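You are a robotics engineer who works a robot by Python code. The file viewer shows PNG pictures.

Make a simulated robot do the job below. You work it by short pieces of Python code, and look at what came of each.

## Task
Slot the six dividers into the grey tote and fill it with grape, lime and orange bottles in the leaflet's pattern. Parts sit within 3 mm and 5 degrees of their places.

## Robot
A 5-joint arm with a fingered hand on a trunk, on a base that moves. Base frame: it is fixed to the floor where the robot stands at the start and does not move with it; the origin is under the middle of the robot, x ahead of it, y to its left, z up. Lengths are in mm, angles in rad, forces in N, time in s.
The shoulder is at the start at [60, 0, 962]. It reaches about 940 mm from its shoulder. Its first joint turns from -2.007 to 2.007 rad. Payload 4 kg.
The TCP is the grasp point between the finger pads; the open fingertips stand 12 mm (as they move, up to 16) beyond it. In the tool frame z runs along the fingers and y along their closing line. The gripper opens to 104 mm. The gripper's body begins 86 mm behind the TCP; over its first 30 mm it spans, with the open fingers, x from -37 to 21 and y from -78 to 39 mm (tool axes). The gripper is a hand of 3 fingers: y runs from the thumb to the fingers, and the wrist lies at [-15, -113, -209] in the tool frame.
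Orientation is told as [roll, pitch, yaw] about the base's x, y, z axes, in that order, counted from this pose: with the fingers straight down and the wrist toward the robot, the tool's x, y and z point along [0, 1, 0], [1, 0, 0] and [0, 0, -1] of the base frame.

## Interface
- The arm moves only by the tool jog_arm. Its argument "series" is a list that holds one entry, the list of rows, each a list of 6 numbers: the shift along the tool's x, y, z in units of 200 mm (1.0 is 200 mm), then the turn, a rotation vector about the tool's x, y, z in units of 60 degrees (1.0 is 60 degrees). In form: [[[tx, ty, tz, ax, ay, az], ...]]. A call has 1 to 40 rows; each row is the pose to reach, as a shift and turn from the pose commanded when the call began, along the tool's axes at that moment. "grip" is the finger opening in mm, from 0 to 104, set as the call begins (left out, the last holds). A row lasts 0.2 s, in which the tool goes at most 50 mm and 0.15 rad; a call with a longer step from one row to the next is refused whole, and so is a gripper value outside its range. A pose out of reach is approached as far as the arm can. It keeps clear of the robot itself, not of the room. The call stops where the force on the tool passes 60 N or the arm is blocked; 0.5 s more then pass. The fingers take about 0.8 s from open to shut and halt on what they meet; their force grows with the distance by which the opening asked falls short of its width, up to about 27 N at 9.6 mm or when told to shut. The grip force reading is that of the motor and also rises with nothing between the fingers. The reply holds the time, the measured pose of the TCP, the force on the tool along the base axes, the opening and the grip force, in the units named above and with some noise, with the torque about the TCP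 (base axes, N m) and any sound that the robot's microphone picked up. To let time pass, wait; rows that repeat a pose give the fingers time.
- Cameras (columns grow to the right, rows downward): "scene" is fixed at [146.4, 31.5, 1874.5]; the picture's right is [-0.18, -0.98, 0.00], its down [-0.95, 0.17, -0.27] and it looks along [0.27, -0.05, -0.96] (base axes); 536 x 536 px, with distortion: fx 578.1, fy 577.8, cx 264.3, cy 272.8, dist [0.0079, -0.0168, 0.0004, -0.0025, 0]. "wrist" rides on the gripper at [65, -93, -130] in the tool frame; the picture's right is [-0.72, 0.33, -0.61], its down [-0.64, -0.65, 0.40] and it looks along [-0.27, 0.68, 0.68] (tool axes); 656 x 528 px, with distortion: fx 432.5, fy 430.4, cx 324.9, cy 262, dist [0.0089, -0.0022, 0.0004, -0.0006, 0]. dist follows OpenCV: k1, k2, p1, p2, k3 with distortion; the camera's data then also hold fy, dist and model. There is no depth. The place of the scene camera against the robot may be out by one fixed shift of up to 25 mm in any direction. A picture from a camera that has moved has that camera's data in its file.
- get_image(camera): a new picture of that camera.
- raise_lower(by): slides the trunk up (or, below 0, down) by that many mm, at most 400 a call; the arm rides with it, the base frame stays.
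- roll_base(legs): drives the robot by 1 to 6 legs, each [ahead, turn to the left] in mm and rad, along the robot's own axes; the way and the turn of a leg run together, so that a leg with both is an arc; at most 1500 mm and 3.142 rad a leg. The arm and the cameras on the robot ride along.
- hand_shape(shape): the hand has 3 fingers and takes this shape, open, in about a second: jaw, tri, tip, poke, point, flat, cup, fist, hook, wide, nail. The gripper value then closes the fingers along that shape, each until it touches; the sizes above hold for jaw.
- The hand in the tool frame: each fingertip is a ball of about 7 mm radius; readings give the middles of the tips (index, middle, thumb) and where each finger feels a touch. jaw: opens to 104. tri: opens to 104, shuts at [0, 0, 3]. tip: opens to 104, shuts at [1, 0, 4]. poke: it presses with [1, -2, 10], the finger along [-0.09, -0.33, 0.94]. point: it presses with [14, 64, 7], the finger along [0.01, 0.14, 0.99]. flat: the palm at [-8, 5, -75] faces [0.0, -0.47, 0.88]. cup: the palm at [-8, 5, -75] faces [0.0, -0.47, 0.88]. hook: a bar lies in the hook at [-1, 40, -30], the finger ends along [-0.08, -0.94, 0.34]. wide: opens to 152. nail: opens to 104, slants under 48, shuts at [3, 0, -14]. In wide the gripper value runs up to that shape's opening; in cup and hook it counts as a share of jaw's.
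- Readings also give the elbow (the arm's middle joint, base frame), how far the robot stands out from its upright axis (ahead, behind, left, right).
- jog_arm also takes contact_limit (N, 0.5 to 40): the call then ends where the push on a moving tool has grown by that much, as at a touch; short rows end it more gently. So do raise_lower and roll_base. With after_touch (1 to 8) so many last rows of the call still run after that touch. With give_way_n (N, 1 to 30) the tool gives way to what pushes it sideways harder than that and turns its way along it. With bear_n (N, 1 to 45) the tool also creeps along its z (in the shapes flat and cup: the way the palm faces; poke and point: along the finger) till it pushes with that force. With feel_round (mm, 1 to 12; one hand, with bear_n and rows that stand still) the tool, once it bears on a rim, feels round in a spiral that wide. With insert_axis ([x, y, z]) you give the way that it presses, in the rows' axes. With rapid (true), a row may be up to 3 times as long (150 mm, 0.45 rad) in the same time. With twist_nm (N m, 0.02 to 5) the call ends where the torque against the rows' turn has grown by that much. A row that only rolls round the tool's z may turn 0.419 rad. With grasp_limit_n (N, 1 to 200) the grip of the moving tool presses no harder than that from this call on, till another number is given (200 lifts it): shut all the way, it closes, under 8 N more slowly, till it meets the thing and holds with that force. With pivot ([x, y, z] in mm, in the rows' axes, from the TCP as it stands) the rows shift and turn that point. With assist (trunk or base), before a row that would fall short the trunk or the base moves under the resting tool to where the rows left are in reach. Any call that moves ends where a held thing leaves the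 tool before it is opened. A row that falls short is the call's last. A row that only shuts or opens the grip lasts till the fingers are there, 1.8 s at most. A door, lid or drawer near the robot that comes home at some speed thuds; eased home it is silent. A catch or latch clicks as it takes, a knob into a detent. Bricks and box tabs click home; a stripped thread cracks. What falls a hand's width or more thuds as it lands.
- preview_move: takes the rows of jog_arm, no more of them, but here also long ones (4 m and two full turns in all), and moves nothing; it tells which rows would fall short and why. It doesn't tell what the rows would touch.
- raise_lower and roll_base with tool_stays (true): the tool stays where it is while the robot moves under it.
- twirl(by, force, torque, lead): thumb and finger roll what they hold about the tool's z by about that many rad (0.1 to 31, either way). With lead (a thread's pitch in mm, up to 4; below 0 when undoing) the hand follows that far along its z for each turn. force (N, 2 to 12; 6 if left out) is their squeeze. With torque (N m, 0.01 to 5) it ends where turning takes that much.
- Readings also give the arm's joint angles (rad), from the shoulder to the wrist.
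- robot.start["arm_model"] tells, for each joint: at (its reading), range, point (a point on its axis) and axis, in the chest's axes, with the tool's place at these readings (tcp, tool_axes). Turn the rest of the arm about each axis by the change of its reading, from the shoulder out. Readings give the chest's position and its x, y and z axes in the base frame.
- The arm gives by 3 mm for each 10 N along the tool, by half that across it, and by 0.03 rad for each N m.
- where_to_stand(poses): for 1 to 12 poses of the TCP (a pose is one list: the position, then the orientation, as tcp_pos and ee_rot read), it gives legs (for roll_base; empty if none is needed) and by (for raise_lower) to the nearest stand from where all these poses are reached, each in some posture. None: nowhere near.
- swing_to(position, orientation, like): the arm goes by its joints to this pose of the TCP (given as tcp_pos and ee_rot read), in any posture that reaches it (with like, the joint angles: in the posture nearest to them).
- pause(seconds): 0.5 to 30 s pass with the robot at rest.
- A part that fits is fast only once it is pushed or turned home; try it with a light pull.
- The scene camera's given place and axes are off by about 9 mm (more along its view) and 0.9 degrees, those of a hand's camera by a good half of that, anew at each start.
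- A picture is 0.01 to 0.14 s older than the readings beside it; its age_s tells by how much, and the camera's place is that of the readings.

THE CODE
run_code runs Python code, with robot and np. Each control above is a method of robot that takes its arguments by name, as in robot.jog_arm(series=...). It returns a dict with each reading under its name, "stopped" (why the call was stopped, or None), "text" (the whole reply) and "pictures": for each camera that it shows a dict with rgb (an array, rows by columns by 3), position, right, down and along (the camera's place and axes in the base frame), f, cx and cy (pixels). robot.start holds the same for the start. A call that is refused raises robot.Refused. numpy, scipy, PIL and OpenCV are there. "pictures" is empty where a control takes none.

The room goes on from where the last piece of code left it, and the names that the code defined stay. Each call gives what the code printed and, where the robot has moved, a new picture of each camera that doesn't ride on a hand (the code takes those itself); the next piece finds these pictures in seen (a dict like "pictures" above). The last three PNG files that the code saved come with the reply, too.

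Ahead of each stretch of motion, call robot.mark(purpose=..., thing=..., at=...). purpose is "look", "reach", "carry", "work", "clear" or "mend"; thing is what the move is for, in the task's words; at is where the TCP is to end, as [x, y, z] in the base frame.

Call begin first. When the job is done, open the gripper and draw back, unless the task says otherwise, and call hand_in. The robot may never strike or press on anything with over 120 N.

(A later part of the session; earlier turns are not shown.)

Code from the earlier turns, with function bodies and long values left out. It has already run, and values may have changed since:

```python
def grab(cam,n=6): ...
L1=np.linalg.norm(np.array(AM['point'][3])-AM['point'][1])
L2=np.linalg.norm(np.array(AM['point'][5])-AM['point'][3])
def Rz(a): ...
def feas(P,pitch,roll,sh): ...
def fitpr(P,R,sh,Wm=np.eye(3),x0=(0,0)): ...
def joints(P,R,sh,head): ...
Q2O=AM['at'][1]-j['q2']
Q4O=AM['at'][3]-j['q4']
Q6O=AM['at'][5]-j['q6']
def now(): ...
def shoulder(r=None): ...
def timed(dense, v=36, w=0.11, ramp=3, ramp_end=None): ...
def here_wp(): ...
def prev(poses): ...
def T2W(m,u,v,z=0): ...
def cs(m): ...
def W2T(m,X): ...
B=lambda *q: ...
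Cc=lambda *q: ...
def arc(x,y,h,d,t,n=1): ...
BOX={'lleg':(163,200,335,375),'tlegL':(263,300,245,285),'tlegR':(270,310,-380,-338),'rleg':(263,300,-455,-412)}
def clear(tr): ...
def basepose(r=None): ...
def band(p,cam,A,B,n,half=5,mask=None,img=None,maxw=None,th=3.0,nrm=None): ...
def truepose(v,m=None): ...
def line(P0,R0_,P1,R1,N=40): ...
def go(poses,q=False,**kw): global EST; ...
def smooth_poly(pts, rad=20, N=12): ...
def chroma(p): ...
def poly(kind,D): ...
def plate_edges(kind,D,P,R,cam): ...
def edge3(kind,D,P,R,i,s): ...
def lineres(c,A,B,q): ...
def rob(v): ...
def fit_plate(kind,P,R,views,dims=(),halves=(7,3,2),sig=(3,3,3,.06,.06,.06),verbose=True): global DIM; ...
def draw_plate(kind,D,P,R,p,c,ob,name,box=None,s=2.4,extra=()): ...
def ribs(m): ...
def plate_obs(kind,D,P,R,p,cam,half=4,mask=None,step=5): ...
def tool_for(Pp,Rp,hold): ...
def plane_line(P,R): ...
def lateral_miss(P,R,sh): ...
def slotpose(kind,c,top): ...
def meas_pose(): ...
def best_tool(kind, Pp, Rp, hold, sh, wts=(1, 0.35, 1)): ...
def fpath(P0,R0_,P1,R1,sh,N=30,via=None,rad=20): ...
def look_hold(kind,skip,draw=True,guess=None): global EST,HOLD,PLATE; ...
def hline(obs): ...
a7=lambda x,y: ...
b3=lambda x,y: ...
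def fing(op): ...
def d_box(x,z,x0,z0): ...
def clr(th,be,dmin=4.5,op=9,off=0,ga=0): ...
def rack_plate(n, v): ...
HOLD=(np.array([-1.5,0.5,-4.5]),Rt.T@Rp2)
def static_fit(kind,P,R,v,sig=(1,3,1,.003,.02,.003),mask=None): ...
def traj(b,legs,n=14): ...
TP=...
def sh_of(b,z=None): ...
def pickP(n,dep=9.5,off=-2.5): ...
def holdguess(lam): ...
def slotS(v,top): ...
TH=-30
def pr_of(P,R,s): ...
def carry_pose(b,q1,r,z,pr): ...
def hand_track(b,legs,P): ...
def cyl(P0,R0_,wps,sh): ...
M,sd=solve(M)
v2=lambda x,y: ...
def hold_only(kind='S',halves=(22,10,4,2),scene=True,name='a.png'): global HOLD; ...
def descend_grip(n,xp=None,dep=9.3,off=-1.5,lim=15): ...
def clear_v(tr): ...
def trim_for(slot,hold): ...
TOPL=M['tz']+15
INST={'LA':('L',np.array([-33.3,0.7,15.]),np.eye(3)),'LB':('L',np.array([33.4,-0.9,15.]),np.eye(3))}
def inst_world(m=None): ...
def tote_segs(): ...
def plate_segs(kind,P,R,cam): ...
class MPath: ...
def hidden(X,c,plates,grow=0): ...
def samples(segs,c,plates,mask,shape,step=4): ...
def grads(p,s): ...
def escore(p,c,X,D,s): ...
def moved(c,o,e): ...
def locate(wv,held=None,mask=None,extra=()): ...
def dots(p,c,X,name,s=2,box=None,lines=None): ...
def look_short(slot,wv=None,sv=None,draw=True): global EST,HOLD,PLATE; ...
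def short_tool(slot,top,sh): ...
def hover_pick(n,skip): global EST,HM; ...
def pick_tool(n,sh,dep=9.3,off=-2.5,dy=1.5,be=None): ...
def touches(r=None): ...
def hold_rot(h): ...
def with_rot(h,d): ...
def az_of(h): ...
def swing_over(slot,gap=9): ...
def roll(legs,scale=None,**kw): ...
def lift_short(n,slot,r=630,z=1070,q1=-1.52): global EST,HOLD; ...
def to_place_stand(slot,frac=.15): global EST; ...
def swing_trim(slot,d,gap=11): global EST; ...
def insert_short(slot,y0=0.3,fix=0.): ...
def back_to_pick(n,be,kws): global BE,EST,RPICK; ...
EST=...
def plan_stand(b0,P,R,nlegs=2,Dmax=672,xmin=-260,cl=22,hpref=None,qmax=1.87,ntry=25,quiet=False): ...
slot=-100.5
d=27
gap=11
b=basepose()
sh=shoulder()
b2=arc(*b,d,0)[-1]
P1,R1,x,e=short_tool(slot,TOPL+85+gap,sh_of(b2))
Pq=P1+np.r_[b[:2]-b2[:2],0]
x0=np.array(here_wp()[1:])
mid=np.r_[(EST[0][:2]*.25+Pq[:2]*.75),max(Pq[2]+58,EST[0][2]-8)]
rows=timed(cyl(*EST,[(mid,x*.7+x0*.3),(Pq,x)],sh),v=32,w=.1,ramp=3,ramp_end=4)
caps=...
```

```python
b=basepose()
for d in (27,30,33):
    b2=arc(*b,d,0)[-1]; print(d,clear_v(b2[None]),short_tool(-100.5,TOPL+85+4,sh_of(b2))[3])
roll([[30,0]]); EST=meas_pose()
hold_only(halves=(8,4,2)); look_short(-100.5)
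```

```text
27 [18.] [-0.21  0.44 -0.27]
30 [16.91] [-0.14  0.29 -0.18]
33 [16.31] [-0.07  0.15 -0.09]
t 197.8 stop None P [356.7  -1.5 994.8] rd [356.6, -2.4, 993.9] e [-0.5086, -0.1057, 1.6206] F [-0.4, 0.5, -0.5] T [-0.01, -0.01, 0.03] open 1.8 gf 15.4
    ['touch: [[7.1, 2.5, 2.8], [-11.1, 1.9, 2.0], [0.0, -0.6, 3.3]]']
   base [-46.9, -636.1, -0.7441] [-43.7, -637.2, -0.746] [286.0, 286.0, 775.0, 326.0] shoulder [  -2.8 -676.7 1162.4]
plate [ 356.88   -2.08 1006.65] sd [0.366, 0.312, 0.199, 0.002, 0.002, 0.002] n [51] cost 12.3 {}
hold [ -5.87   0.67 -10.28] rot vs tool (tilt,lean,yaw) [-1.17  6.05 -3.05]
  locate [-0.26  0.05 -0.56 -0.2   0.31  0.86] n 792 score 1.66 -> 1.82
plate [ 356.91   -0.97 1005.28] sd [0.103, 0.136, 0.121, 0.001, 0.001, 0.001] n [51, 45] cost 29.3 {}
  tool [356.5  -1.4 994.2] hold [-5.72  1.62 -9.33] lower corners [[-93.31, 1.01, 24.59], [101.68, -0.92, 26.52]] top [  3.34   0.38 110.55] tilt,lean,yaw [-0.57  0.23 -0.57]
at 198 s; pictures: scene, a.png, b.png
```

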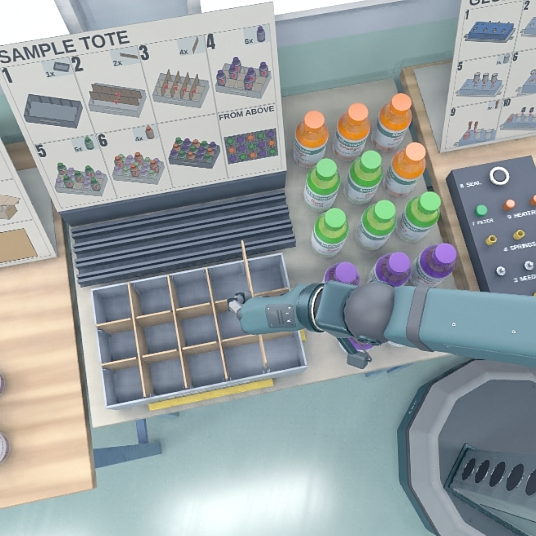

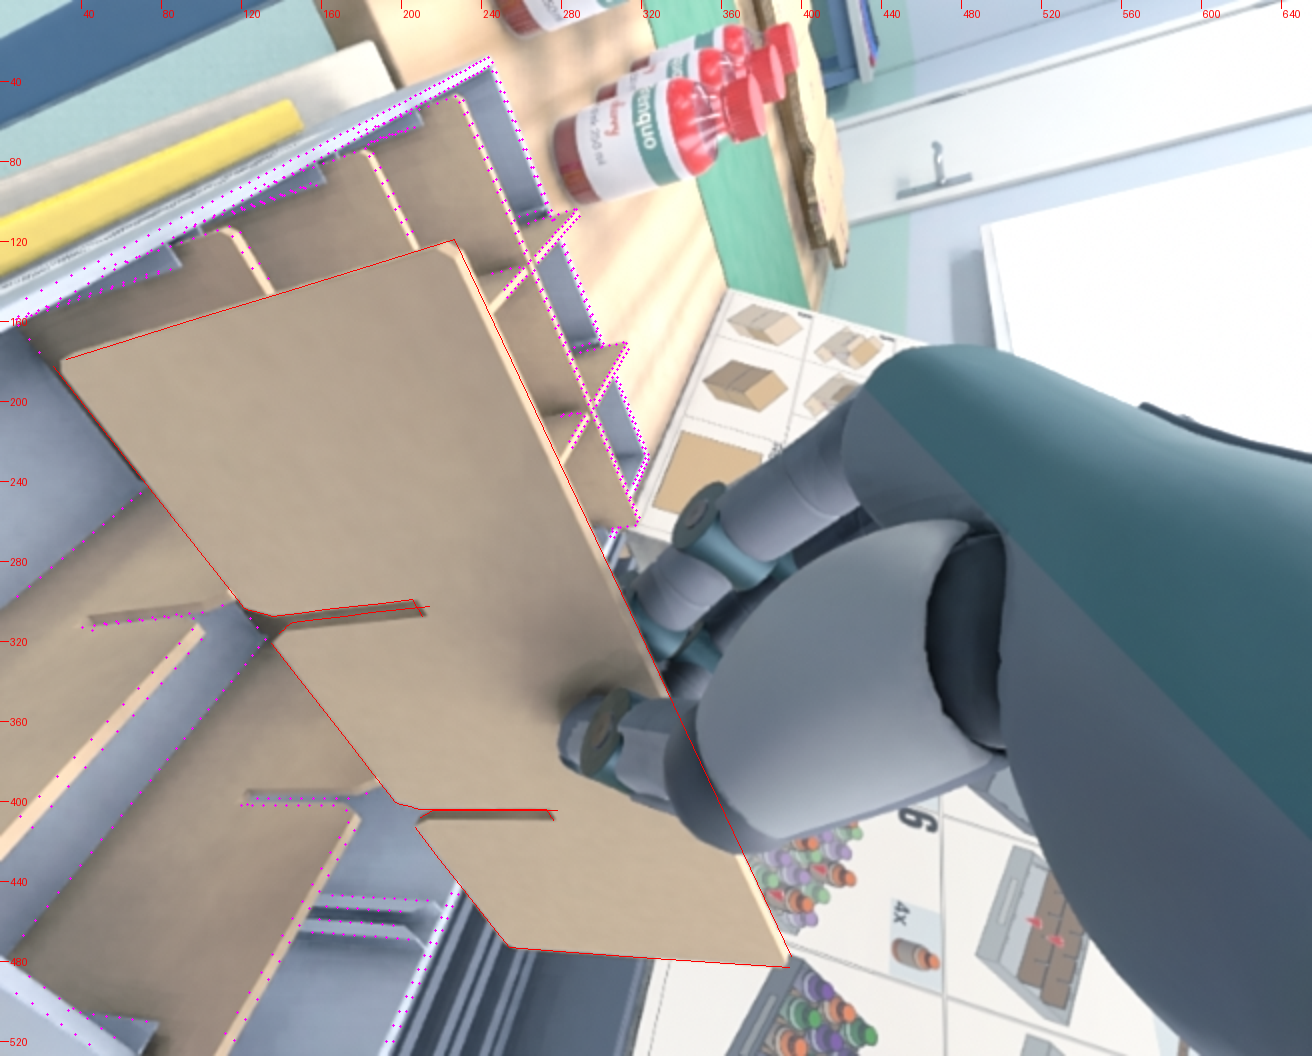

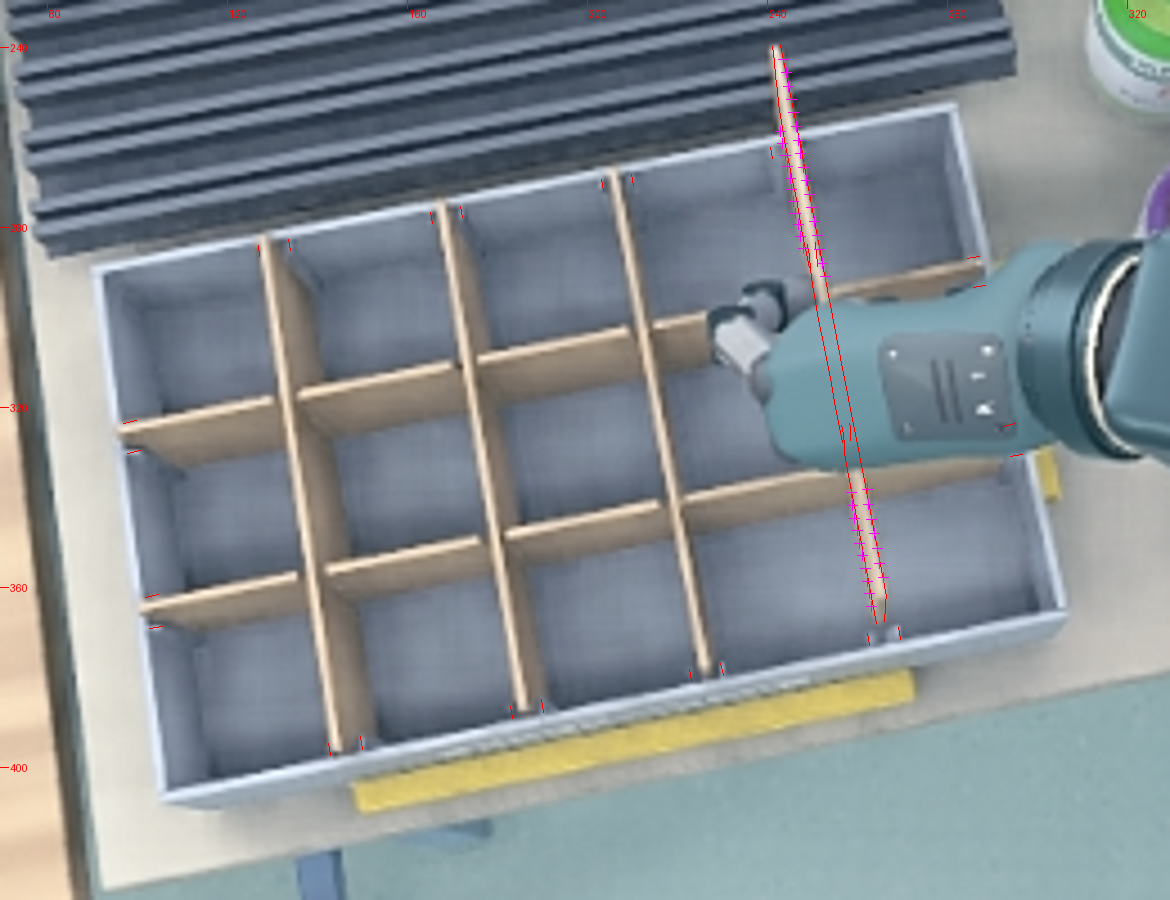

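```python
P1,R1,x,e=short_tool(-100.5,TOPL+85+4,shoulder()); print(P1,e)
go(timed(fpath(*EST,P1,R1,shoulder()),v=5,w=.02,ramp=0,ramp_end=1)); look_short(-100.5,draw=False)
```

```text
[352.6   -0.93 987.69] [-0.32  0.66 -0.41]
t 198.9 stop None P [353.3  -0.7 987.8] rd [351.5, -2.7, 986.4] e [-0.5044, -0.098, 1.6242] F [-0.1, 1.3, -0.4] T [-0.01, -0.01, -0.04] open 1.8 gf 14.7
    ['touch: [[6.1, 2.3, 2.8], [-10.4, 1.8, 2.5], [-0.4, -1.3, 3.2]]', "joints allow a turn about the tool's z of: [0.0, 0.0]"]
    rows 3 err [-0.2 -0.8 -0.6] [-0.01  0.02  0.03] tips [[7.0, 6.0, 3.7], [-10.8, 7.8, 3.2], [0.1, -5.7, 2.3]]
  locate [-0.92 -0.96 -0.48  0.05  0.49  0.98] n 830 score 1.32 -> 1.82
plate [352.77  -1.   998.48] sd [0.102, 0.134, 0.098, 0.001, 0.001, 0.001] n [60, 46] cost 31.6 {}
  tool [352.4  -1.7 987.3] hold [-5.68  1.72 -9.47] lower corners [[-98.03, 0.11, 18.45], [96.97, -1.21, 19.06]] top [ -0.79   0.35 103.75] tilt,lean,yaw [-0.18  0.6  -0.39]
at 199 s; pictures: scene
```

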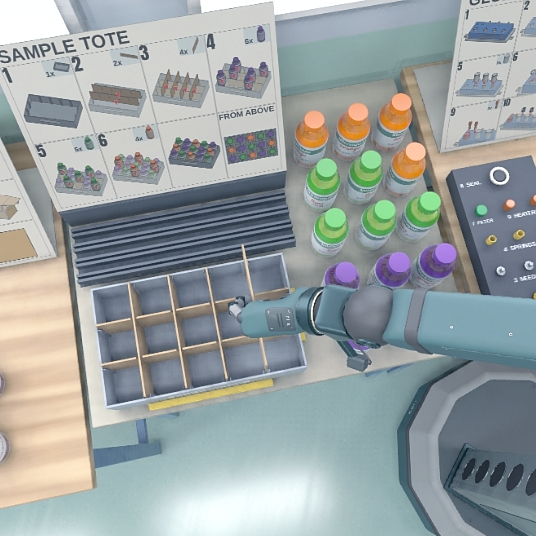

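```python
r=insert_short(-100.5,fix=.3)
wv=grab('wrist',3); c,EST,X=locate(wv,'S'); print('top',W2T(M,EST[0]+EST[1]@HOLD[0]).round(2)); dots(wv,c,X,'a.png')
```

```text
pred [-0.24  0.62 -0.41] [  -0.5 -101.1   18.8]
t 203.3 stop None P [353.4  -0.1 899.7] rd [353.4, -2.7, 897.1] e [-0.5042, -0.0986, 1.6252] F [-1.2, -1.5, 2.3] T [0.0, 0.03, -0.01] open 1.8 gf 14.6
    ['touch: [[7.0, 2.6, 3.0], [-10.5, 2.2, 1.7], [0.7, -0.9, 3.5]]', "joints allow a turn about the tool's z of: [0.0, 0.0]"]
    rows 20 err [0.3 0.3 1.4] [0.08 0.05 0.02] tips [[7.0, 6.0, 3.7], [-10.8, 7.8, 3.2], [0.1, -5.7, 2.3]]
  locate [-0.17 -0.87 -1.06  1.18 -1.04 -0.82] n 698 score 1.33 -> 1.78
top [  0.02 -99.52  15.02]
at 203 s; pictures: scene, a.png
```

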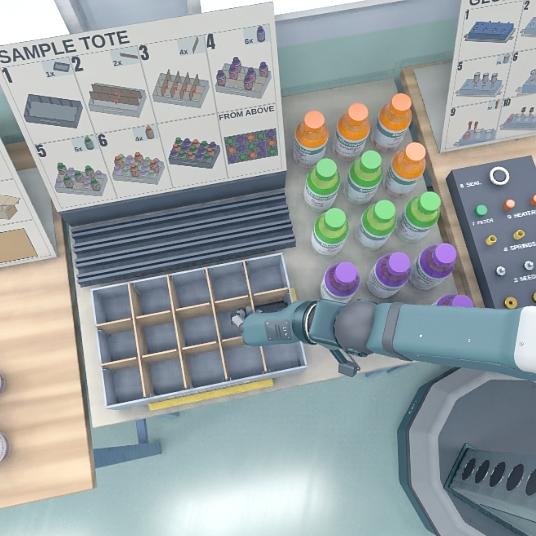

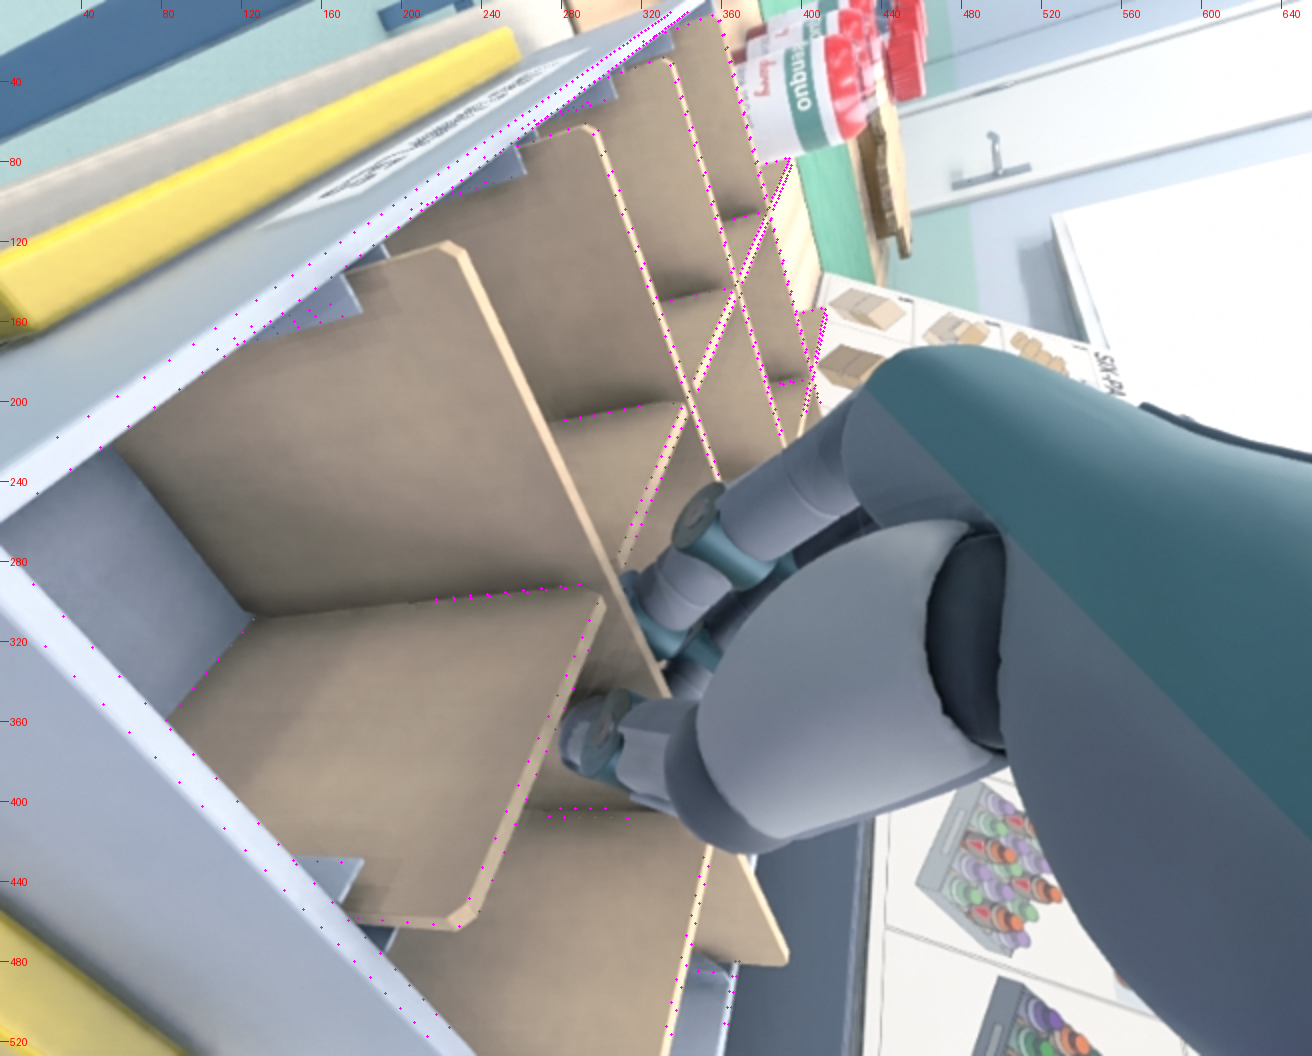

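```python
INST['SD']=('S',np.array([0,-100.,15.]),Rz(np.pi/2))
print(L1,L2,Q2O,Q4O,Q6O,TH); print(BOX)
from scipy.optimize import minimize, least_squares
b=np.array(basepose()); print(b)
NAMES=['P1','P2','P3','P4','P5','P6','G1','G2','G3','G4','G5','O1','O2','O3','O4']
def reach_report(sh,h):
    for n in ['P4','P5','P6','O1','O3','G1']:
        o=[]
        for z in (950,1100):
            P=np.array([M[n+'x'],M[n+'y'],z]); j=joints(P,feas(P,0,0,sh)[0],sh,h); o.append({k:(float(v) if k in('D','q1','q2','q4','q6') else None) for k,v in j.items() if k in('D','q1','q2','q4','q6')})
        print(n,o)
    for u,v in [(-67,-134),(67,-134),(-67,134),(67,134)]:
        o=[]
        for z in (954,1100):
            P=T2W(M,u,v,0)*[1,1,0]+[0,0,z]; j=joints(P,feas(P,0,0,sh)[0],sh,h); o.append({k:float(v) for k,v in j.items() if k in('D','q1','q2','q4','q6')})
        print((u,v),o)
reach_report(np.array([-108,-290,1162.]),np.radians(-50))
hT=np.radians(-50); tgt=np.r_[np.array([-108,-290])-60*np.array([np.cos(hT),np.sin(hT)]),hT]
def endb(x):
    return traj(b,[[x[0],x[1]],[x[2],x[3]]])[-1]
rs=least_squares(lambda x:np.r_[(endb(x)-tgt)*[1,1,300],(x[0]-x[2])*.01],[-220,-1.,-220,.9],x_scale=[100,1,100,1]); print(rs.x,endb(rs.x),tgt)
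T=traj(b,[rs.x[:2],rs.x[2:]]); print(clear_v(T).round(), T[::4].round(2))
```

```text
341.35862373755845 356.6238634752307 -0.10996999999999996 0.21503000000000005 -0.10541999999999996 -30
{'lleg': (163, 200, 335, 375), 'tlegL': (263, 300, 245, 285), 'tlegR': (270, 310, -380, -338), 'rleg': (263, 300, -455, -412)}
[ -47.1  -636.6    -0.74]
P4 [{'D': 300.0, 'q1': -1.128, 'q2': 0.298, 'q4': 2.468, 'q6': -0.27}, {'D': 335.0, 'q1': -1.128, 'q2': -0.106, 'q4': 2.358, 'q6': 0.244}]
P5 [{'D': 285.0, 'q1': -0.933, 'q2': 0.271, 'q4': 2.517, 'q6': -0.292}, {'D': 321.0, 'q1': -0.933, 'q2': -0.153, 'q4': 2.403, 'q6': 0.245}]
P6 [{'D': 289.0, 'q1': -0.73, 'q2': 0.278, 'q4': 2.504, 'q6': -0.286}, {'D': 324.0, 'q1': -0.73, 'q2': -0.14, 'q4': 2.391, 'q6': 0.244}]
O1 [{'D': 672.0, 'q1': -1.006, 'q2': 1.186, 'q4': 0.761, 'q6': 0.549}, {'D': 688.0, 'q1': -1.006, 'q2': 1.073, 'q4': 0.552, 'q6': 0.87}]
O3 [{'D': 668.0, 'q1': -0.8, 'q2': 1.164, 'q4': 0.804, 'q6': 0.528}, {'D': 684.0, 'q1': -0.8, 'q2': 1.039, 'q4': 0.616, 'q6': 0.84}]
G1 [{'D': 578.0, 'q1': -1.024, 'q2': 0.856, 'q4': 1.404, 'q6': 0.235}, {'D': 597.0, 'q1': -1.024, 'q2': 0.653, 'q4': 1.306, 'q6': 0.536}]
(-67, -134) [{'D': 356.0, 'q1': -1.414, 'q2': 0.385, 'q4': 2.286, 'q6': -0.176}, {'D': 385.0, 'q1': -1.414, 'q2': 0.05, 'q4': 2.188, 'q6': 0.258}]
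(67, -134) [{'D': 473.0, 'q1': -1.297, 'q2': 0.609, 'q4': 1.867, 'q6': 0.02}, {'D': 496.0, 'q1': -1.297, 'q2': 0.356, 'q4': 1.778, 'q6': 0.361}]
(-67, 134) [{'D': 541.0, 'q1': -1.774, 'q2': 0.758, 'q4': 1.581, 'q6': 0.156}, {'D': 561.0, 'q1': -1.774, 'q2': 0.542, 'q4': 1.489, 'q6': 0.464}]
(67, 134) [{'D': 630.0, 'q1': -1.633, 'q2': 1.003, 'q4': 1.106, 'q6': 0.387}, {'D': 647.0, 'q1': -1.633, 'q2': 0.837, 'q4': 0.985, 'q6': 0.673}]
[-211.84   -1.09 -211.84    0.96] [-146.57 -244.04   -0.87] [-146.57 -244.04   -0.87]
[ 17.  24.  31.  37.  42.  45.  48.  49.  50.  49.  47.  43.  36.  31.  24.  25.  30.  32.  30.  26.  24.  30.  34.  61.  89.  97. 107. 117. 129.] [[ -47.1  -636.6    -0.74]
 [ -84.58 -589.39   -1.06]
 [-105.74 -532.95   -1.37]
 [-108.54 -472.73   -1.68]
 [ -96.97 -413.38   -1.7 ]
 [ -97.54 -353.05   -1.42]
 [-114.5  -295.14   -1.15]
 [-146.57 -244.04   -0.87]]
at 203 s; pictures: none, as the robot has not moved
```

```python
hT=np.radians(-53); tgt=np.r_[np.array([-108,-292])-60*np.array([np.cos(hT),np.sin(hT)]),hT]
for d1,d3 in [(-60,-40),(-100,-40),(-120,-80),(-150,-60)]:
    f=lambda x:[[d1,x[0]],[x[1],0],[d3,x[2]]]
    rs=least_squares(lambda x:(traj(b,f(x))[-1]-tgt)*[1,1,300],[-.7,-300,.5],x_scale=[1,100,1]); legs=f(rs.x)
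    print(np.round(legs,3).tolist(),clear_v(traj(b,legs,6)).round())
    Pc,Rc=carry_pose(b,-1.72,430,1030,(0,0)); print(Pc.round(),hand_track(b,legs,Pc).tolist())
print(TP.min(0),TP.max(0))
```

```text
[[-60.0, -0.655], [-309.015, 0.0], [-40.0, 0.473]] [ 17.  27.  33.  37.  37.  35.  29.  29.  29.  29.  36.  51.  61.  76. 101. 113. 117. 122. 127.]
[ 225. -313. 1030.] [[225.0, -313.0, 1030.0], [264.0, -350.0, 1030.0], [297.0, -394.0, 1030.0], [322.0, -442.0, 1030.0], [338.0, -494.0, 1030.0], [325.0, -418.0, 1030.0], [312.0, -342.0, 1030.0], [298.0, -265.0, 1030.0], [285.0, -189.0, 1030.0], [269.0, -131.0, 1030.0], [247.0, -76.0, 1030.0], [217.0, -23.0, 1030.0], [182.0, 26.0, 1030.0]]
[[-100.0, -0.692], [-271.519, 0.0], [-40.0, 0.511]] [ 17.  27.  35.  41.  43.  42.  38.  38.  38.  38.  43.  55.  62.  70.  95. 113. 117. 122. 127.]
[ 225. -313. 1030.] [[225.0, -313.0, 1030.0], [260.0, -346.0, 1030.0], [289.0, -385.0, 1030.0], [310.0, -428.0, 1030.0], [324.0, -474.0, 1030.0], [315.0, -407.0, 1030.0], [306.0, -340.0, 1030.0], [297.0, -272.0, 1030.0], [288.0, -205.0, 1030.0], [273.0, -143.0, 1030.0], [250.0, -83.0, 1030.0], [220.0, -27.0, 1030.0], [182.0, 26.0, 1030.0]]
[[-120.0, -0.746], [-214.111, 0.0], [-80.0, 0.564]] [ 17.  28.  37.  42.  45.  44.  40.  40.  40.  40.  40.  43.  50.  49.  61.  98. 108. 117. 127.]
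[ 225. -313. 1030.] [[225.0, -313.0, 1030.0], [261.0, -346.0, 1030.0], [289.0, -386.0, 1030.0], [310.0, -431.0, 1030.0], [321.0, -478.0, 1030.0], [317.0, -425.0, 1030.0], [313.0, -371.0, 1030.0], [308.0, -318.0, 1030.0], [304.0, -265.0, 1030.0], [289.0, -186.0, 1030.0], [264.0, -111.0, 1030.0], [228.0, -40.0, 1030.0], [182.0, 26.0, 1030.0]]
[[-150.0, -0.762], [-205.408, 0.0], [-60.0, 0.581]] [ 17.  29.  38.  45.  49.  50.  49.  49.  49.  49.  50.  52.  61.  56.  71. 105. 113. 119. 127.]
[ 225. -313. 1030.] [[225.0, -313.0, 1030.0], [257.0, -342.0, 1030.0], [282.0, -377.0, 1030.0], [300.0, -416.0, 1030.0], [311.0, -458.0, 1030.0], [307.0, -407.0, 1030.0], [304.0, -356.0, 1030.0], [301.0, -305.0, 1030.0], [297.0, -253.0, 1030.0], [284.0, -178.0, 1030.0], [260.0, -105.0, 1030.0], [226.0, -37.0, 1030.0], [182.0, 26.0, 1030.0]]
[-170 -112] [155 212]
at 203 s; pictures: none, as the robot has not moved
```

```python
sh=shoulder(); Pc,Rc=carry_pose(b,-1.6,430,1035,(0,0)); print(Pc)
robot.mark(purpose="clear",thing="short divider",at=[float(v) for v in Pc])
P0,R0c=EST; x0=fitpr(P0,R0c,sh,x0=here_wp()[1:])[0]
up=[(P0+[0,0,z],feas(P0+[0,0,z],*x0,sh)[0]) for z in (0,3,12,28)]
pts=smooth_poly([P0+[0,0,28],P0+[0,0,120],Pc],70)
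s=np.r_[0,np.cumsum(np.linalg.norm(np.diff(pts,axis=0),axis=1))]; s/=s[-1]
dense=[(p,feas(p,*(x0*(1-t)),sh)[0]) for p,t in zip(pts,s)]
rows=up+timed(dense,v=36,w=.11,ramp=1,ramp_end=3)
print([p.round().tolist() for p,_ in rows])
r=go(rows,grip=11)
```

```text
[ 267.36 -342.45 1035.  ]
[[353.0, -1.0, 899.0], [353.0, -1.0, 902.0], [353.0, -1.0, 911.0], [353.0, -1.0, 927.0], [353.0, -1.0, 944.0], [352.0, -5.0, 979.0], [348.0, -24.0, 1007.0], [340.0, -55.0, 1020.0], [331.0, -89.0, 1023.0], [323.0, -122.0, 1024.0], [314.0, -156.0, 1026.0], [306.0, -190.0, 1028.0], [297.0, -224.0, 1029.0], [289.0, -258.0, 1031.0], [280.0, -292.0, 1033.0], [274.0, -317.0, 1034.0], [269.0, -334.0, 1035.0], [267.0, -342.0, 1035.0]]
t 206.6 stop None P [ 340.3  -47.6 1015.1] rd [340.0, -49.1, 1014.1] e [-0.3516, -0.1015, 1.4635] F [0.1, -0.1, -0.7] T [0.02, 0.03, -0.02] open 10.6 gf 0.1
    ["out of reach, approached as far as the arm can: row 8 (row 8: the arm would meet the robot's body; short by 9.0 mm and 0.017 rad)", "joints allow a turn about the tool's z of: [0.0, 0.0]"]
    rows 18 err [ 72.8 294.1 -20.4] [ -2.8  -21.    33.39] tips [[6.8, 12.1, 4.6], [-10.4, 11.5, 4.1], [-0.2, -13.1, 3.5]]
at 207 s; pictures: scene
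```

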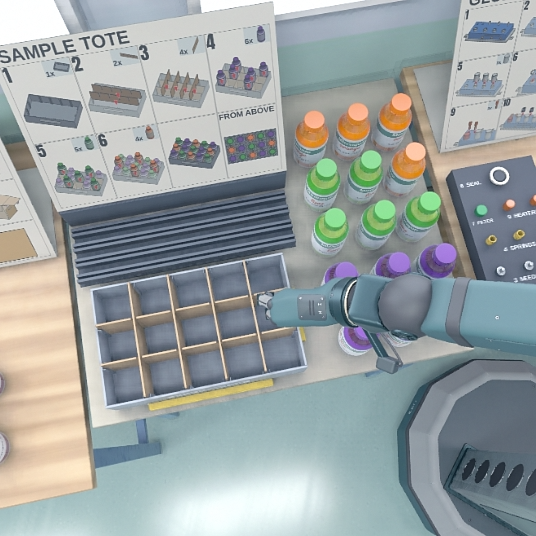

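```python
print(r['text'])
sh=shoulder(); print(sh,here_wp(),joints(*now(),sh,basepose()[2]))
for P,R in rows[5:12]: print(joints(P,R,sh,basepose()[2]))
print(robot.start['arm_model'])
```

```text
time: 206.6
tcp_pos: [340.0, -49.1, 1014.1]
ee_rot: [-0.35, -0.101, 1.464]
force: [0.1, -0.1, -0.7]
wrist_torque: [0.02, 0.03, -0.02]
opening: 10.6
gripper_force: 0.1
shape: jaw
fingertips: [[6.8, 12.1, 4.6], [-10.4, 11.5, 4.1], [-0.2, -13.1, 3.5]]
joint angles: [-1.819, 0.759, 0.0, 1.442, 0.0, 0.126, -0.489]
elbow: [121.8, -445.7, 1381.2]
out of reach, approached as far as the arm can: row 8 (row 8: the arm would meet the robot's body; short by 9.0 mm and 0.017 rad)
joints allow a turn about the tool's z of: [0.0, 0.0]
trunk travel left (down, up): [-675.0, 315.0]
robot x, y, heading: [-44.0, -637.0, -0.746]
stands out: [286.0, 286.0, 739.0, 326.0]
chest position: [-47.1, -636.0, 1162.4]
chest axes: [[0.736, -0.677, 0.0], [0.677, 0.736, -0.0002], [0.0002, 0.0002, 1.0]]
[  -2.94 -676.62 1162.4 ] (array([ 340.31,  -47.56, 1015.1 ]), np.float64(-0.17048832807141456), np.float64(-0.49001626022365147)) {'D': 573, 'q1': np.float64(-1.819), 'q2': np.float64(0.764), 'q4': np.float64(1.432), 'q6': np.float64(0.129), 'off': np.float64(0.0005), 'elbow': array([ 121., -446., 1381.]), 'wrist': array([ 269., -174., 1204.])}
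{'D': 607, 'q1': np.float64(-1.837), 'q2': np.float64(0.933), 'q4': np.float64(1.247), 'q6': np.float64(0.108), 'off': np.float64(0.0003), 'elbow': array([ 133., -415., 1334.]), 'wrist': array([ 276., -137., 1162.])}
{'D': 593, 'q1': np.float64(-1.828), 'q2': np.float64(0.84), 'q4': np.float64(1.325), 'q6': np.float64(0.143), 'off': np.float64(0.0003), 'elbow': array([ 127., -431., 1361.]), 'wrist': array([ 274., -153., 1194.])}
{'D': 567, 'q1': np.float64(-1.815), 'q2': np.float64(0.74), 'q4': np.float64(1.459), 'q6': np.float64(0.129), 'off': np.float64(0.0004), 'elbow': array([ 120., -452., 1388.]), 'wrist': array([ 268., -180., 1210.])}
{'D': 538, 'q1': np.float64(-1.799), 'q2': np.float64(0.654), 'q4': np.float64(1.596), 'q6': np.float64(0.098), 'off': np.float64(0.0003), 'elbow': array([ 114., -471., 1409.]), 'wrist': array([ 261., -211., 1215.])}
{'D': 509, 'q1': np.float64(-1.781), 'q2': np.float64(0.574), 'q4': np.float64(1.723), 'q6': np.float64(0.071), 'off': np.float64(0.0003), 'elbow': array([ 107., -491., 1427.]), 'wrist': array([ 254., -241., 1220.])}
{'D': 480, 'q1': np.float64(-1.761), 'q2': np.float64(0.497), 'q4': np.float64(1.84), 'q6': np.float64(0.05), 'off': np.float64(0.0003), 'elbow': array([  99., -511., 1443.]), 'wrist': array([ 247., -272., 1224.])}
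{'D': 451, 'q1': np.float64(-1.739), 'q2': np.float64(0.422), 'q4': np.float64(1.951), 'q6': np.float64(0.034), 'off': np.float64(0.0004), 'elbow': array([  91., -531., 1457.]), 'wrist': array([ 240., -302., 1228.])}
{'at': [1.21841, 0.36303, 0.0, 1.41703, 0.0, 0.71558, -0.01501], 'range': [[-1.95477, 1.95477], [-0.31416, 2.70526], [0.0, 0.0], [0.03491, 2.56563], [0.0, 0.0], [-2.00713, 2.00713], [-3.00197, 3.00197]], 'point': [[60.0, 0.1, -99.9], [60.0, 0.1, 0.1], [72.5, -33.9, 95.2], [113.7, -145.8, 304.0], [154.7, -257.3, 317.0], [236.1, -478.7, 266.9], [250.6, -518.2, 211.0]], 'axis': [[0.0, -0.0001, -1.0], [0.9385, 0.3452, 0.0], [0.0, 0.0, 0.0], [0.9385, 0.3452, 0.0], [0.0, 0.0, 0.0], [0.9385, 0.3452, 0.0], [0.2078, -0.5649, -0.7986]], 'slides': [False, False, False, False, False, False, False], 'tcp': [288.9, -580.0, 57.6], 'tool_axes': [[0.9343, 0.3564, -0.009], [0.3564, -0.9343, 0.0], [-0.0084, -0.0033, -1.0]]}
at 207 s; pictures: none, as the robot has not moved
```

```python
b=np.array(basepose()); sh=shoulder()
def pv(q1,rr,z,pr=(0,0)):
    P,R=carry_pose(b,q1,rr,z,pr); j=joints(P,R,sh,b[2]); return P,R,j
# first swing outward in q1 to a safe value, then go to the test pose
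P0,R0c=now(); safe=carry_pose(b,-1.0,700,1015,(0,0))
for q1 in (-1.8,-1.7,-1.6,-1.5,-1.4,-1.2,-1.0,-.7):
    o=[]
    for rr in (700,650,600,550,500,450,400):
        P,R,j=pv(q1,rr,1100); P2,R2,_=pv(q1,740,1100)
        t=prev([safe,(P2,R2),(P,R)])
        o.append(f"{rr}:q2={j['q2']:.2f}:"+('ok' if 'short' not in t else 'X'))
    print(q1,o)
print(t)
```

```text
-1.8 ['700:q2=0.68:ok', '650:q2=0.53:ok', '600:q2=0.39:ok', '550:q2=0.26:ok', '500:q2=0.13:ok', '450:q2=-0.00:ok', '400:q2=-0.15:ok']
-1.7 ['700:q2=0.68:ok', '650:q2=0.53:ok', '600:q2=0.39:ok', '550:q2=0.26:ok', '500:q2=0.13:ok', '450:q2=-0.00:ok', '400:q2=-0.15:ok']
-1.6 ['700:q2=0.68:ok', '650:q2=0.53:ok', '600:q2=0.39:ok', '550:q2=0.26:ok', '500:q2=0.13:ok', '450:q2=-0.00:ok', '400:q2=-0.15:ok']
-1.5 ['700:q2=0.68:ok', '650:q2=0.53:ok', '600:q2=0.39:ok', '550:q2=0.26:ok', '500:q2=0.13:ok', '450:q2=-0.00:ok', '400:q2=-0.15:ok']
-1.4 ['700:q2=0.68:ok', '650:q2=0.53:ok', '600:q2=0.39:ok', '550:q2=0.26:ok', '500:q2=0.13:ok', '450:q2=-0.00:ok', '400:q2=-0.15:ok']
-1.2 ['700:q2=0.68:ok', '650:q2=0.53:ok', '600:q2=0.39:ok', '550:q2=0.26:ok', '500:q2=0.13:ok', '450:q2=-0.00:ok', '400:q2=-0.15:ok']
-1.0 ['700:q2=0.68:ok', '650:q2=0.53:ok', '600:q2=0.39:ok', '550:q2=0.26:ok', '500:q2=0.13:ok', '450:q2=-0.00:ok', '400:q2=-0.15:ok']
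-0.7 ['700:q2=0.68:ok', '650:q2=0.53:ok', '600:q2=0.39:ok', '550:q2=0.26:ok', '500:q2=0.13:ok', '450:q2=-0.00:ok', '400:q2=-0.15:ok']
every row is in reach
fingertips at the last pose, as now bent (base frame): [[411.0, -674.0, 1095.0], [410.0, -691.0, 1095.0], [386.0, -679.0, 1096.0]]
at 207 s; pictures: scene
```

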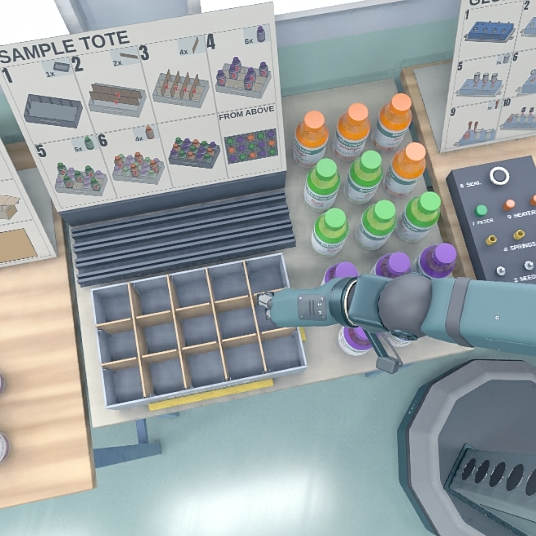

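```python
print(prev(rows[7:]))
print(prev(rows[8:]))
print(prev([rows[6],rows[5],rows[4],rows[5],rows[6],rows[7],rows[8]]))
print(prev([rows[-1]]))
```

```text
would fall short: row 1, 2, 3, 4, 5, 6, 7, 8, 9, 10, 11 (row 1: the arm would meet the robot's body; short by 6.0 mm and 0.017 rad; another posture of the arm reaches the last pose; with assist the robot looks for a place from which the rows are in reach)
fingertips at the last pose, as now bent (base frame): [[272.0, -330.0, 1031.0], [285.0, -341.0, 1031.0], [260.0, -353.0, 1032.0]]
would fall short: row 1, 2, 3, 4, 5, 6, 7, 8, 9, 10 (row 1: the arm would meet the robot's body; short by 40.0 mm and 0.087 rad; another posture of the arm reaches the last pose; with assist the robot looks for a place from which the rows are in reach)
fingertips at the last pose, as now bent (base frame): [[272.0, -330.0, 1031.0], [285.0, -341.0, 1031.0], [260.0, -353.0, 1032.0]]
would fall short: row 7 (row 7: the arm would meet the robot's body; short by 36.0 mm and 0.07 rad; another posture of the arm reaches the last pose; with assist the robot looks for a place from which the rows are in reach)
fingertips at the last pose, as now bent (base frame): [[330.0, -76.0, 1018.0], [346.0, -79.0, 1023.0], [331.0, -102.0, 1019.0]]
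would fall short: row 1 (row 1: the arm would meet the robot's body; short by 301.0 mm and 0.681 rad; another posture of the arm reaches the last pose; with assist the robot looks for a place from which the rows are in reach)
fingertips at the last pose, as now bent (base frame): [[272.0, -330.0, 1031.0], [285.0, -341.0, 1031.0], [260.0, -353.0, 1032.0]]
at 207 s; pictures: scene
```

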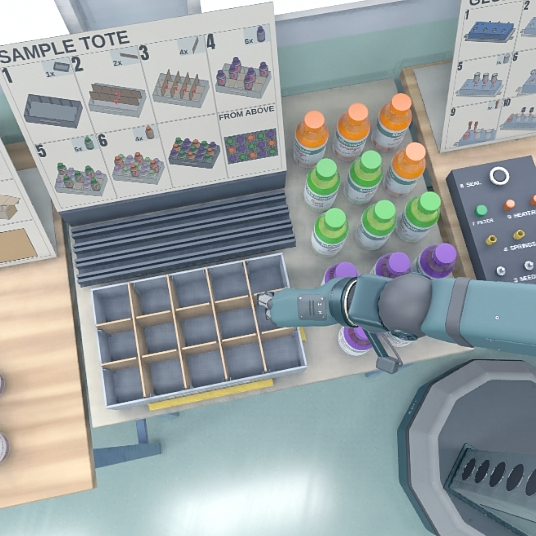

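```python
P0,pi0,ro0=here_wp(); v=P0[:2]-sh[:2]; r0=np.linalg.norm(v); a0=np.arctan2(v[1],v[0])
def pose_c(da=0,dr=0,dz=0,dp=0,dro=0):
    P=np.r_[sh[:2]+(r0+dr)*np.array([np.cos(a0+da),np.sin(a0+da)]),P0[2]+dz]; return P,feas(P,pi0+dp,ro0+dro,sh)[0]
for k,vals in dict(da=(-.02,-.05,-.2,.05),dr=(-10,-30,-100,30),dz=(10,30,80,-30),dp=(.05,.17,-.1),dro=(.05,.2,.49,-.1)).items():
    for x in vals:
        P,R=pose_c(**{k:x}); j=joints(P,R,sh,b[2]); t=prev([(P,R)]).split('\n')[0]
        print(k,x,[float(j[q]) for q in('q1','q2','q4','q6')],t[:90])
```

```text
da -0.02 [-1.8, 0.764, 1.432, 0.129] every row is in reach
da -0.05 [-1.77, 0.764, 1.432, 0.129] every row is in reach
da -0.2 [-1.62, 0.764, 1.432, 0.129] every row is in reach
da 0.05 [-1.87, 0.764, 1.432, 0.129] would fall short: row 1 (row 1: the arm would meet the robot's body; short by 34.0 mm and 
dr -10 [-1.82, 0.738, 1.481, 0.107] would fall short: row 1 (row 1: the arm would meet the robot's body; short by 8.0 mm and 0
dr -30 [-1.82, 0.686, 1.574, 0.064] would fall short: row 1 (row 1: the arm would meet the robot's body; short by 28.0 mm and 
dr -100 [-1.82, 0.523, 1.867, -0.065] would fall short: row 1 (row 1: the arm would meet the robot's body; short by 98.0 mm and 
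dr 30 [-1.819, 0.85, 1.272, 0.203] every row is in reach
dz 10 [-1.82, 0.749, 1.427, 0.148] would fall short: row 1 (row 1: the arm would meet the robot's body; short by 8.0 mm and 0
dz 30 [-1.82, 0.72, 1.417, 0.188] would fall short: row 1 (row 1: the arm would meet the robot's body; short by 28.0 mm and 
dz 80 [-1.82, 0.657, 1.374, 0.294] would fall short: row 1 (row 1: the arm would meet the robot's body; short by 78.0 mm and 
dz -30 [-1.82, 0.813, 1.439, 0.073] every row is in reach
dp 0.05 [-1.82, 0.78, 1.38, 0.215] every row is in reach
dp 0.17 [-1.82, 0.833, 1.238, 0.425] every row is in reach
dp -0.1 [-1.82, 0.742, 1.524, -0.041] would fall short: row 1 (row 1: the arm would meet the robot's body; short by 1.0 mm and 0
dro 0.05 [-1.817, 0.764, 1.431, 0.129] every row is in reach
dro 0.2 [-1.809, 0.764, 1.432, 0.129] every row is in reach
dro 0.49 [-1.794, 0.762, 1.443, 0.12] every row is in reach
dro -0.1 [-1.825, 0.764, 1.434, 0.127] would fall short: row 1 (row 1: the arm would meet the robot's body; short by 1.0 mm and 0
at 207 s; pictures: scene
```

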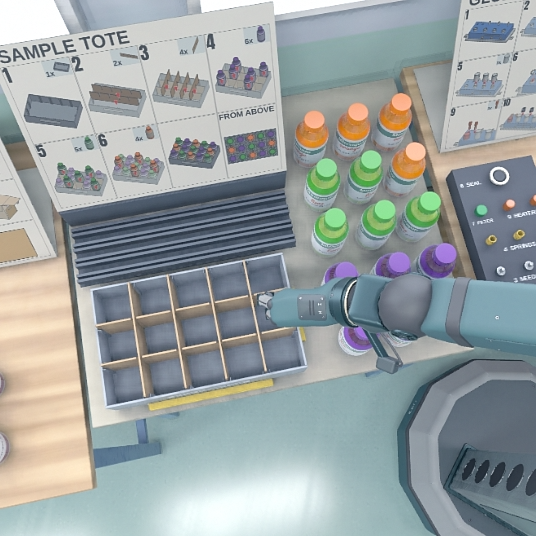

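```python
hT=np.radians(-44); tgt=np.r_[np.array([-108,-292])-60*np.array([np.cos(hT),np.sin(hT)]),hT]
for d1,d3 in [(-120,-60),(-150,-60),(-150,-100)]:
    f=lambda x:[[d1,x[0]],[x[1],0],[d3,x[2]]]
    rs=least_squares(lambda x:(traj(b,f(x))[-1]-tgt)*[1,1,300],[-.7,-300,.5],x_scale=[1,100,1]); legs=f(rs.x)
    print(np.round(legs,3).tolist(),clear_v(traj(b,legs,6)).round())
reach_report(np.array([-108,-292,1162.]),hT)
d1,d3=-150,-60; f=lambda x:[[d1,x[0]],[x[1],0],[d3,x[2]]]
rs=least_squares(lambda x:(traj(b,f(x))[-1]-tgt)*[1,1,300],[-.7,-300,.5],x_scale=[1,100,1]); legs=f(rs.x)
for q1,rr in [(-1.5,560),(-1.4,540),(-1.3,520)]:
    Pc,Rc=carry_pose(b,q1,rr,1030,(0,0)); print(Pc.round(),hand_track(b,legs,Pc)[:,:2].tolist())
EST=meas_pose()
Pc,Rc=carry_pose(b,-1.4,540,1030,(0,0))
rows=timed(cyl(*EST,[(Pc,(0,0))],sh),v=36,w=.11,ramp=2,ramp_end=3); print(len(rows),prev(rows))
```

```text
[[-120.0, -0.717], [-229.477, 0.0], [-60.0, 0.693]] [ 17.  28.  36.  42.  45.  45.  42.  42.  42.  42.  45.  49.  60.  59.  90. 111. 117. 124. 132.]
[[-150.0, -0.752], [-201.315, 0.0], [-60.0, 0.727]] [ 17.  28.  38.  45.  49.  51.  50.  50.  50.  50.  51.  53.  63.  58.  85. 111. 117. 124. 132.]
[[-150.0, -0.801], [-163.567, 0.0], [-100.0, 0.776]] [ 17.  29.  39.  45.  48.  48.  45.  45.  45.  45.  45.  45.  45.  46.  53.  98. 107. 119. 132.]
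P4 [{'D': 301.0, 'q1': -1.028, 'q2': 0.299, 'q4': 2.466, 'q6': -0.269}, {'D': 335.0, 'q1': -1.028, 'q2': -0.104, 'q4': 2.356, 'q6': 0.244}]
P5 [{'D': 285.0, 'q1': -0.834, 'q2': 0.271, 'q4': 2.516, 'q6': -0.292}, {'D': 321.0, 'q1': -0.834, 'q2': -0.152, 'q4': 2.403, 'q6': 0.245}]
P6 [{'D': 289.0, 'q1': -0.63, 'q2': 0.278, 'q4': 2.504, 'q6': -0.287}, {'D': 324.0, 'q1': -0.63, 'q2': -0.14, 'q4': 2.392, 'q6': 0.244}]
O1 [{'D': 672.0, 'q1': -0.904, 'q2': 1.188, 'q4': 0.757, 'q6': 0.55}, {'D': 688.0, 'q1': -0.904, 'q2': 1.076, 'q4': 0.547, 'q6': 0.873}]
O3 [{'D': 668.0, 'q1': -0.698, 'q2': 1.164, 'q4': 0.805, 'q6': 0.527}, {'D': 684.0, 'q1': -0.698, 'q2': 1.038, 'q4': 0.617, 'q6': 0.84}]
G1 [{'D': 579.0, 'q1': -0.922, 'q2': 0.857, 'q4': 1.402, 'q6': 0.236}, {'D': 597.0, 'q1': -0.922, 'q2': 0.654, 'q4': 1.304, 'q6': 0.537}]
(-67, -134) [{'D': 357.0, 'q1': -1.313, 'q2': 0.387, 'q4': 2.283, 'q6': -0.174}, {'D': 386.0, 'q1': -1.313, 'q2': 0.053, 'q4': 2.184, 'q6': 0.259}]
(67, -134) [{'D': 474.0, 'q1': -1.195, 'q2': 0.611, 'q4': 1.863, 'q6': 0.022}, {'D': 497.0, 'q1': -1.195, 'q2': 0.359, 'q4': 1.774, 'q6': 0.363}]
(-67, 134) [{'D': 543.0, 'q1': -1.672, 'q2': 0.761, 'q4': 1.574, 'q6': 0.16}, {'D': 563.0, 'q1': -1.672, 'q2': 0.547, 'q4': 1.482, 'q6': 0.467}]
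(67, 134) [{'D': 631.0, 'q1': -1.53, 'q2': 1.008, 'q4': 1.096, 'q6': 0.391}, {'D': 648.0, 'q1': -1.53, 'q2': 0.843, 'q4': 0.974, 'q6': 0.678}]
[ 394. -281. 1030.] [[394.0, -281.0], [427.0, -342.0], [449.0, -408.0], [458.0, -477.0], [453.0, -546.0], [450.0, -496.0], [446.0, -446.0], [442.0, -396.0], [438.0, -345.0], [434.0, -228.0], [409.0, -113.0], [363.0, -5.0], [298.0, 94.0]]
[ 416. -335. 1030.] [[416.0, -335.0], [439.0, -399.0], [449.0, -466.0], [447.0, -534.0], [433.0, -600.0], [429.0, -550.0], [425.0, -500.0], [421.0, -450.0], [417.0, -400.0], [423.0, -285.0], [408.0, -171.0], [373.0, -62.0], [319.0, 39.0]]
[ 431. -389. 1030.] [[431.0, -389.0], [443.0, -455.0], [443.0, -522.0], [431.0, -588.0], [407.0, -650.0], [403.0, -600.0], [399.0, -550.0], [395.0, -499.0], [391.0, -449.0], [407.0, -339.0], [402.0, -227.0], [377.0, -118.0], [332.0, -15.0]]
11 every row is in reach
fingertips at the last pose, as now bent (base frame): [[423.0, -324.0, 1026.0], [433.0, -337.0, 1026.0], [407.0, -344.0, 1027.0]]
at 207 s; pictures: scene
```

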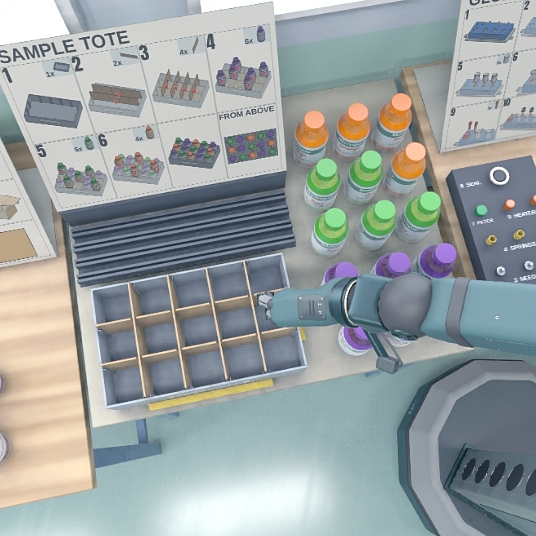

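```python
Pc,Rc=carry_pose(b,-1.5,560,1030,(0,0))
rows=timed(cyl(*EST,[(Pc,(0,0))],sh),v=36,w=.11,ramp=2,ramp_end=3); t=prev(rows); print(t)
assert 'short' not in t
robot.mark(purpose="reach",thing="grape bottle",at=[385.,-162.,948.])
r=go(rows,grip=50)
WV1=grab('wrist',5); SV1=grab('scene',4)
from PIL import Image
Image.fromarray(np.clip(WV1['rgb'],0,255).astype(np.uint8)).resize((1312,1056),Image.LANCZOS).save('a.png')
```

```text
every row is in reach
fingertips at the last pose, as now bent (base frame): [[400.0, -269.0, 1026.0], [412.0, -282.0, 1026.0], [386.0, -291.0, 1027.0]]
t 209.1 stop None P [ 394.5 -279.5 1030.9] rd [393.3, -281.0, 1030.1] e [-0.0006, -0.0037, 0.7572] F [0.3, 0.0, -0.5] T [-0.02, -0.01, 0.01] open 48.6 gf 0.0
    ["joints allow a turn about the tool's z of: [0.0, 0.0]"]
    rows 10 err [-0.1  1.1  0.5] [ 0.14 -0.13  0.02] tips [[6.9, 32.3, 4.4], [-11.4, 32.1, 3.8], [0.5, -33.4, 3.4]]
at 209 s; pictures: scene, a.png
```

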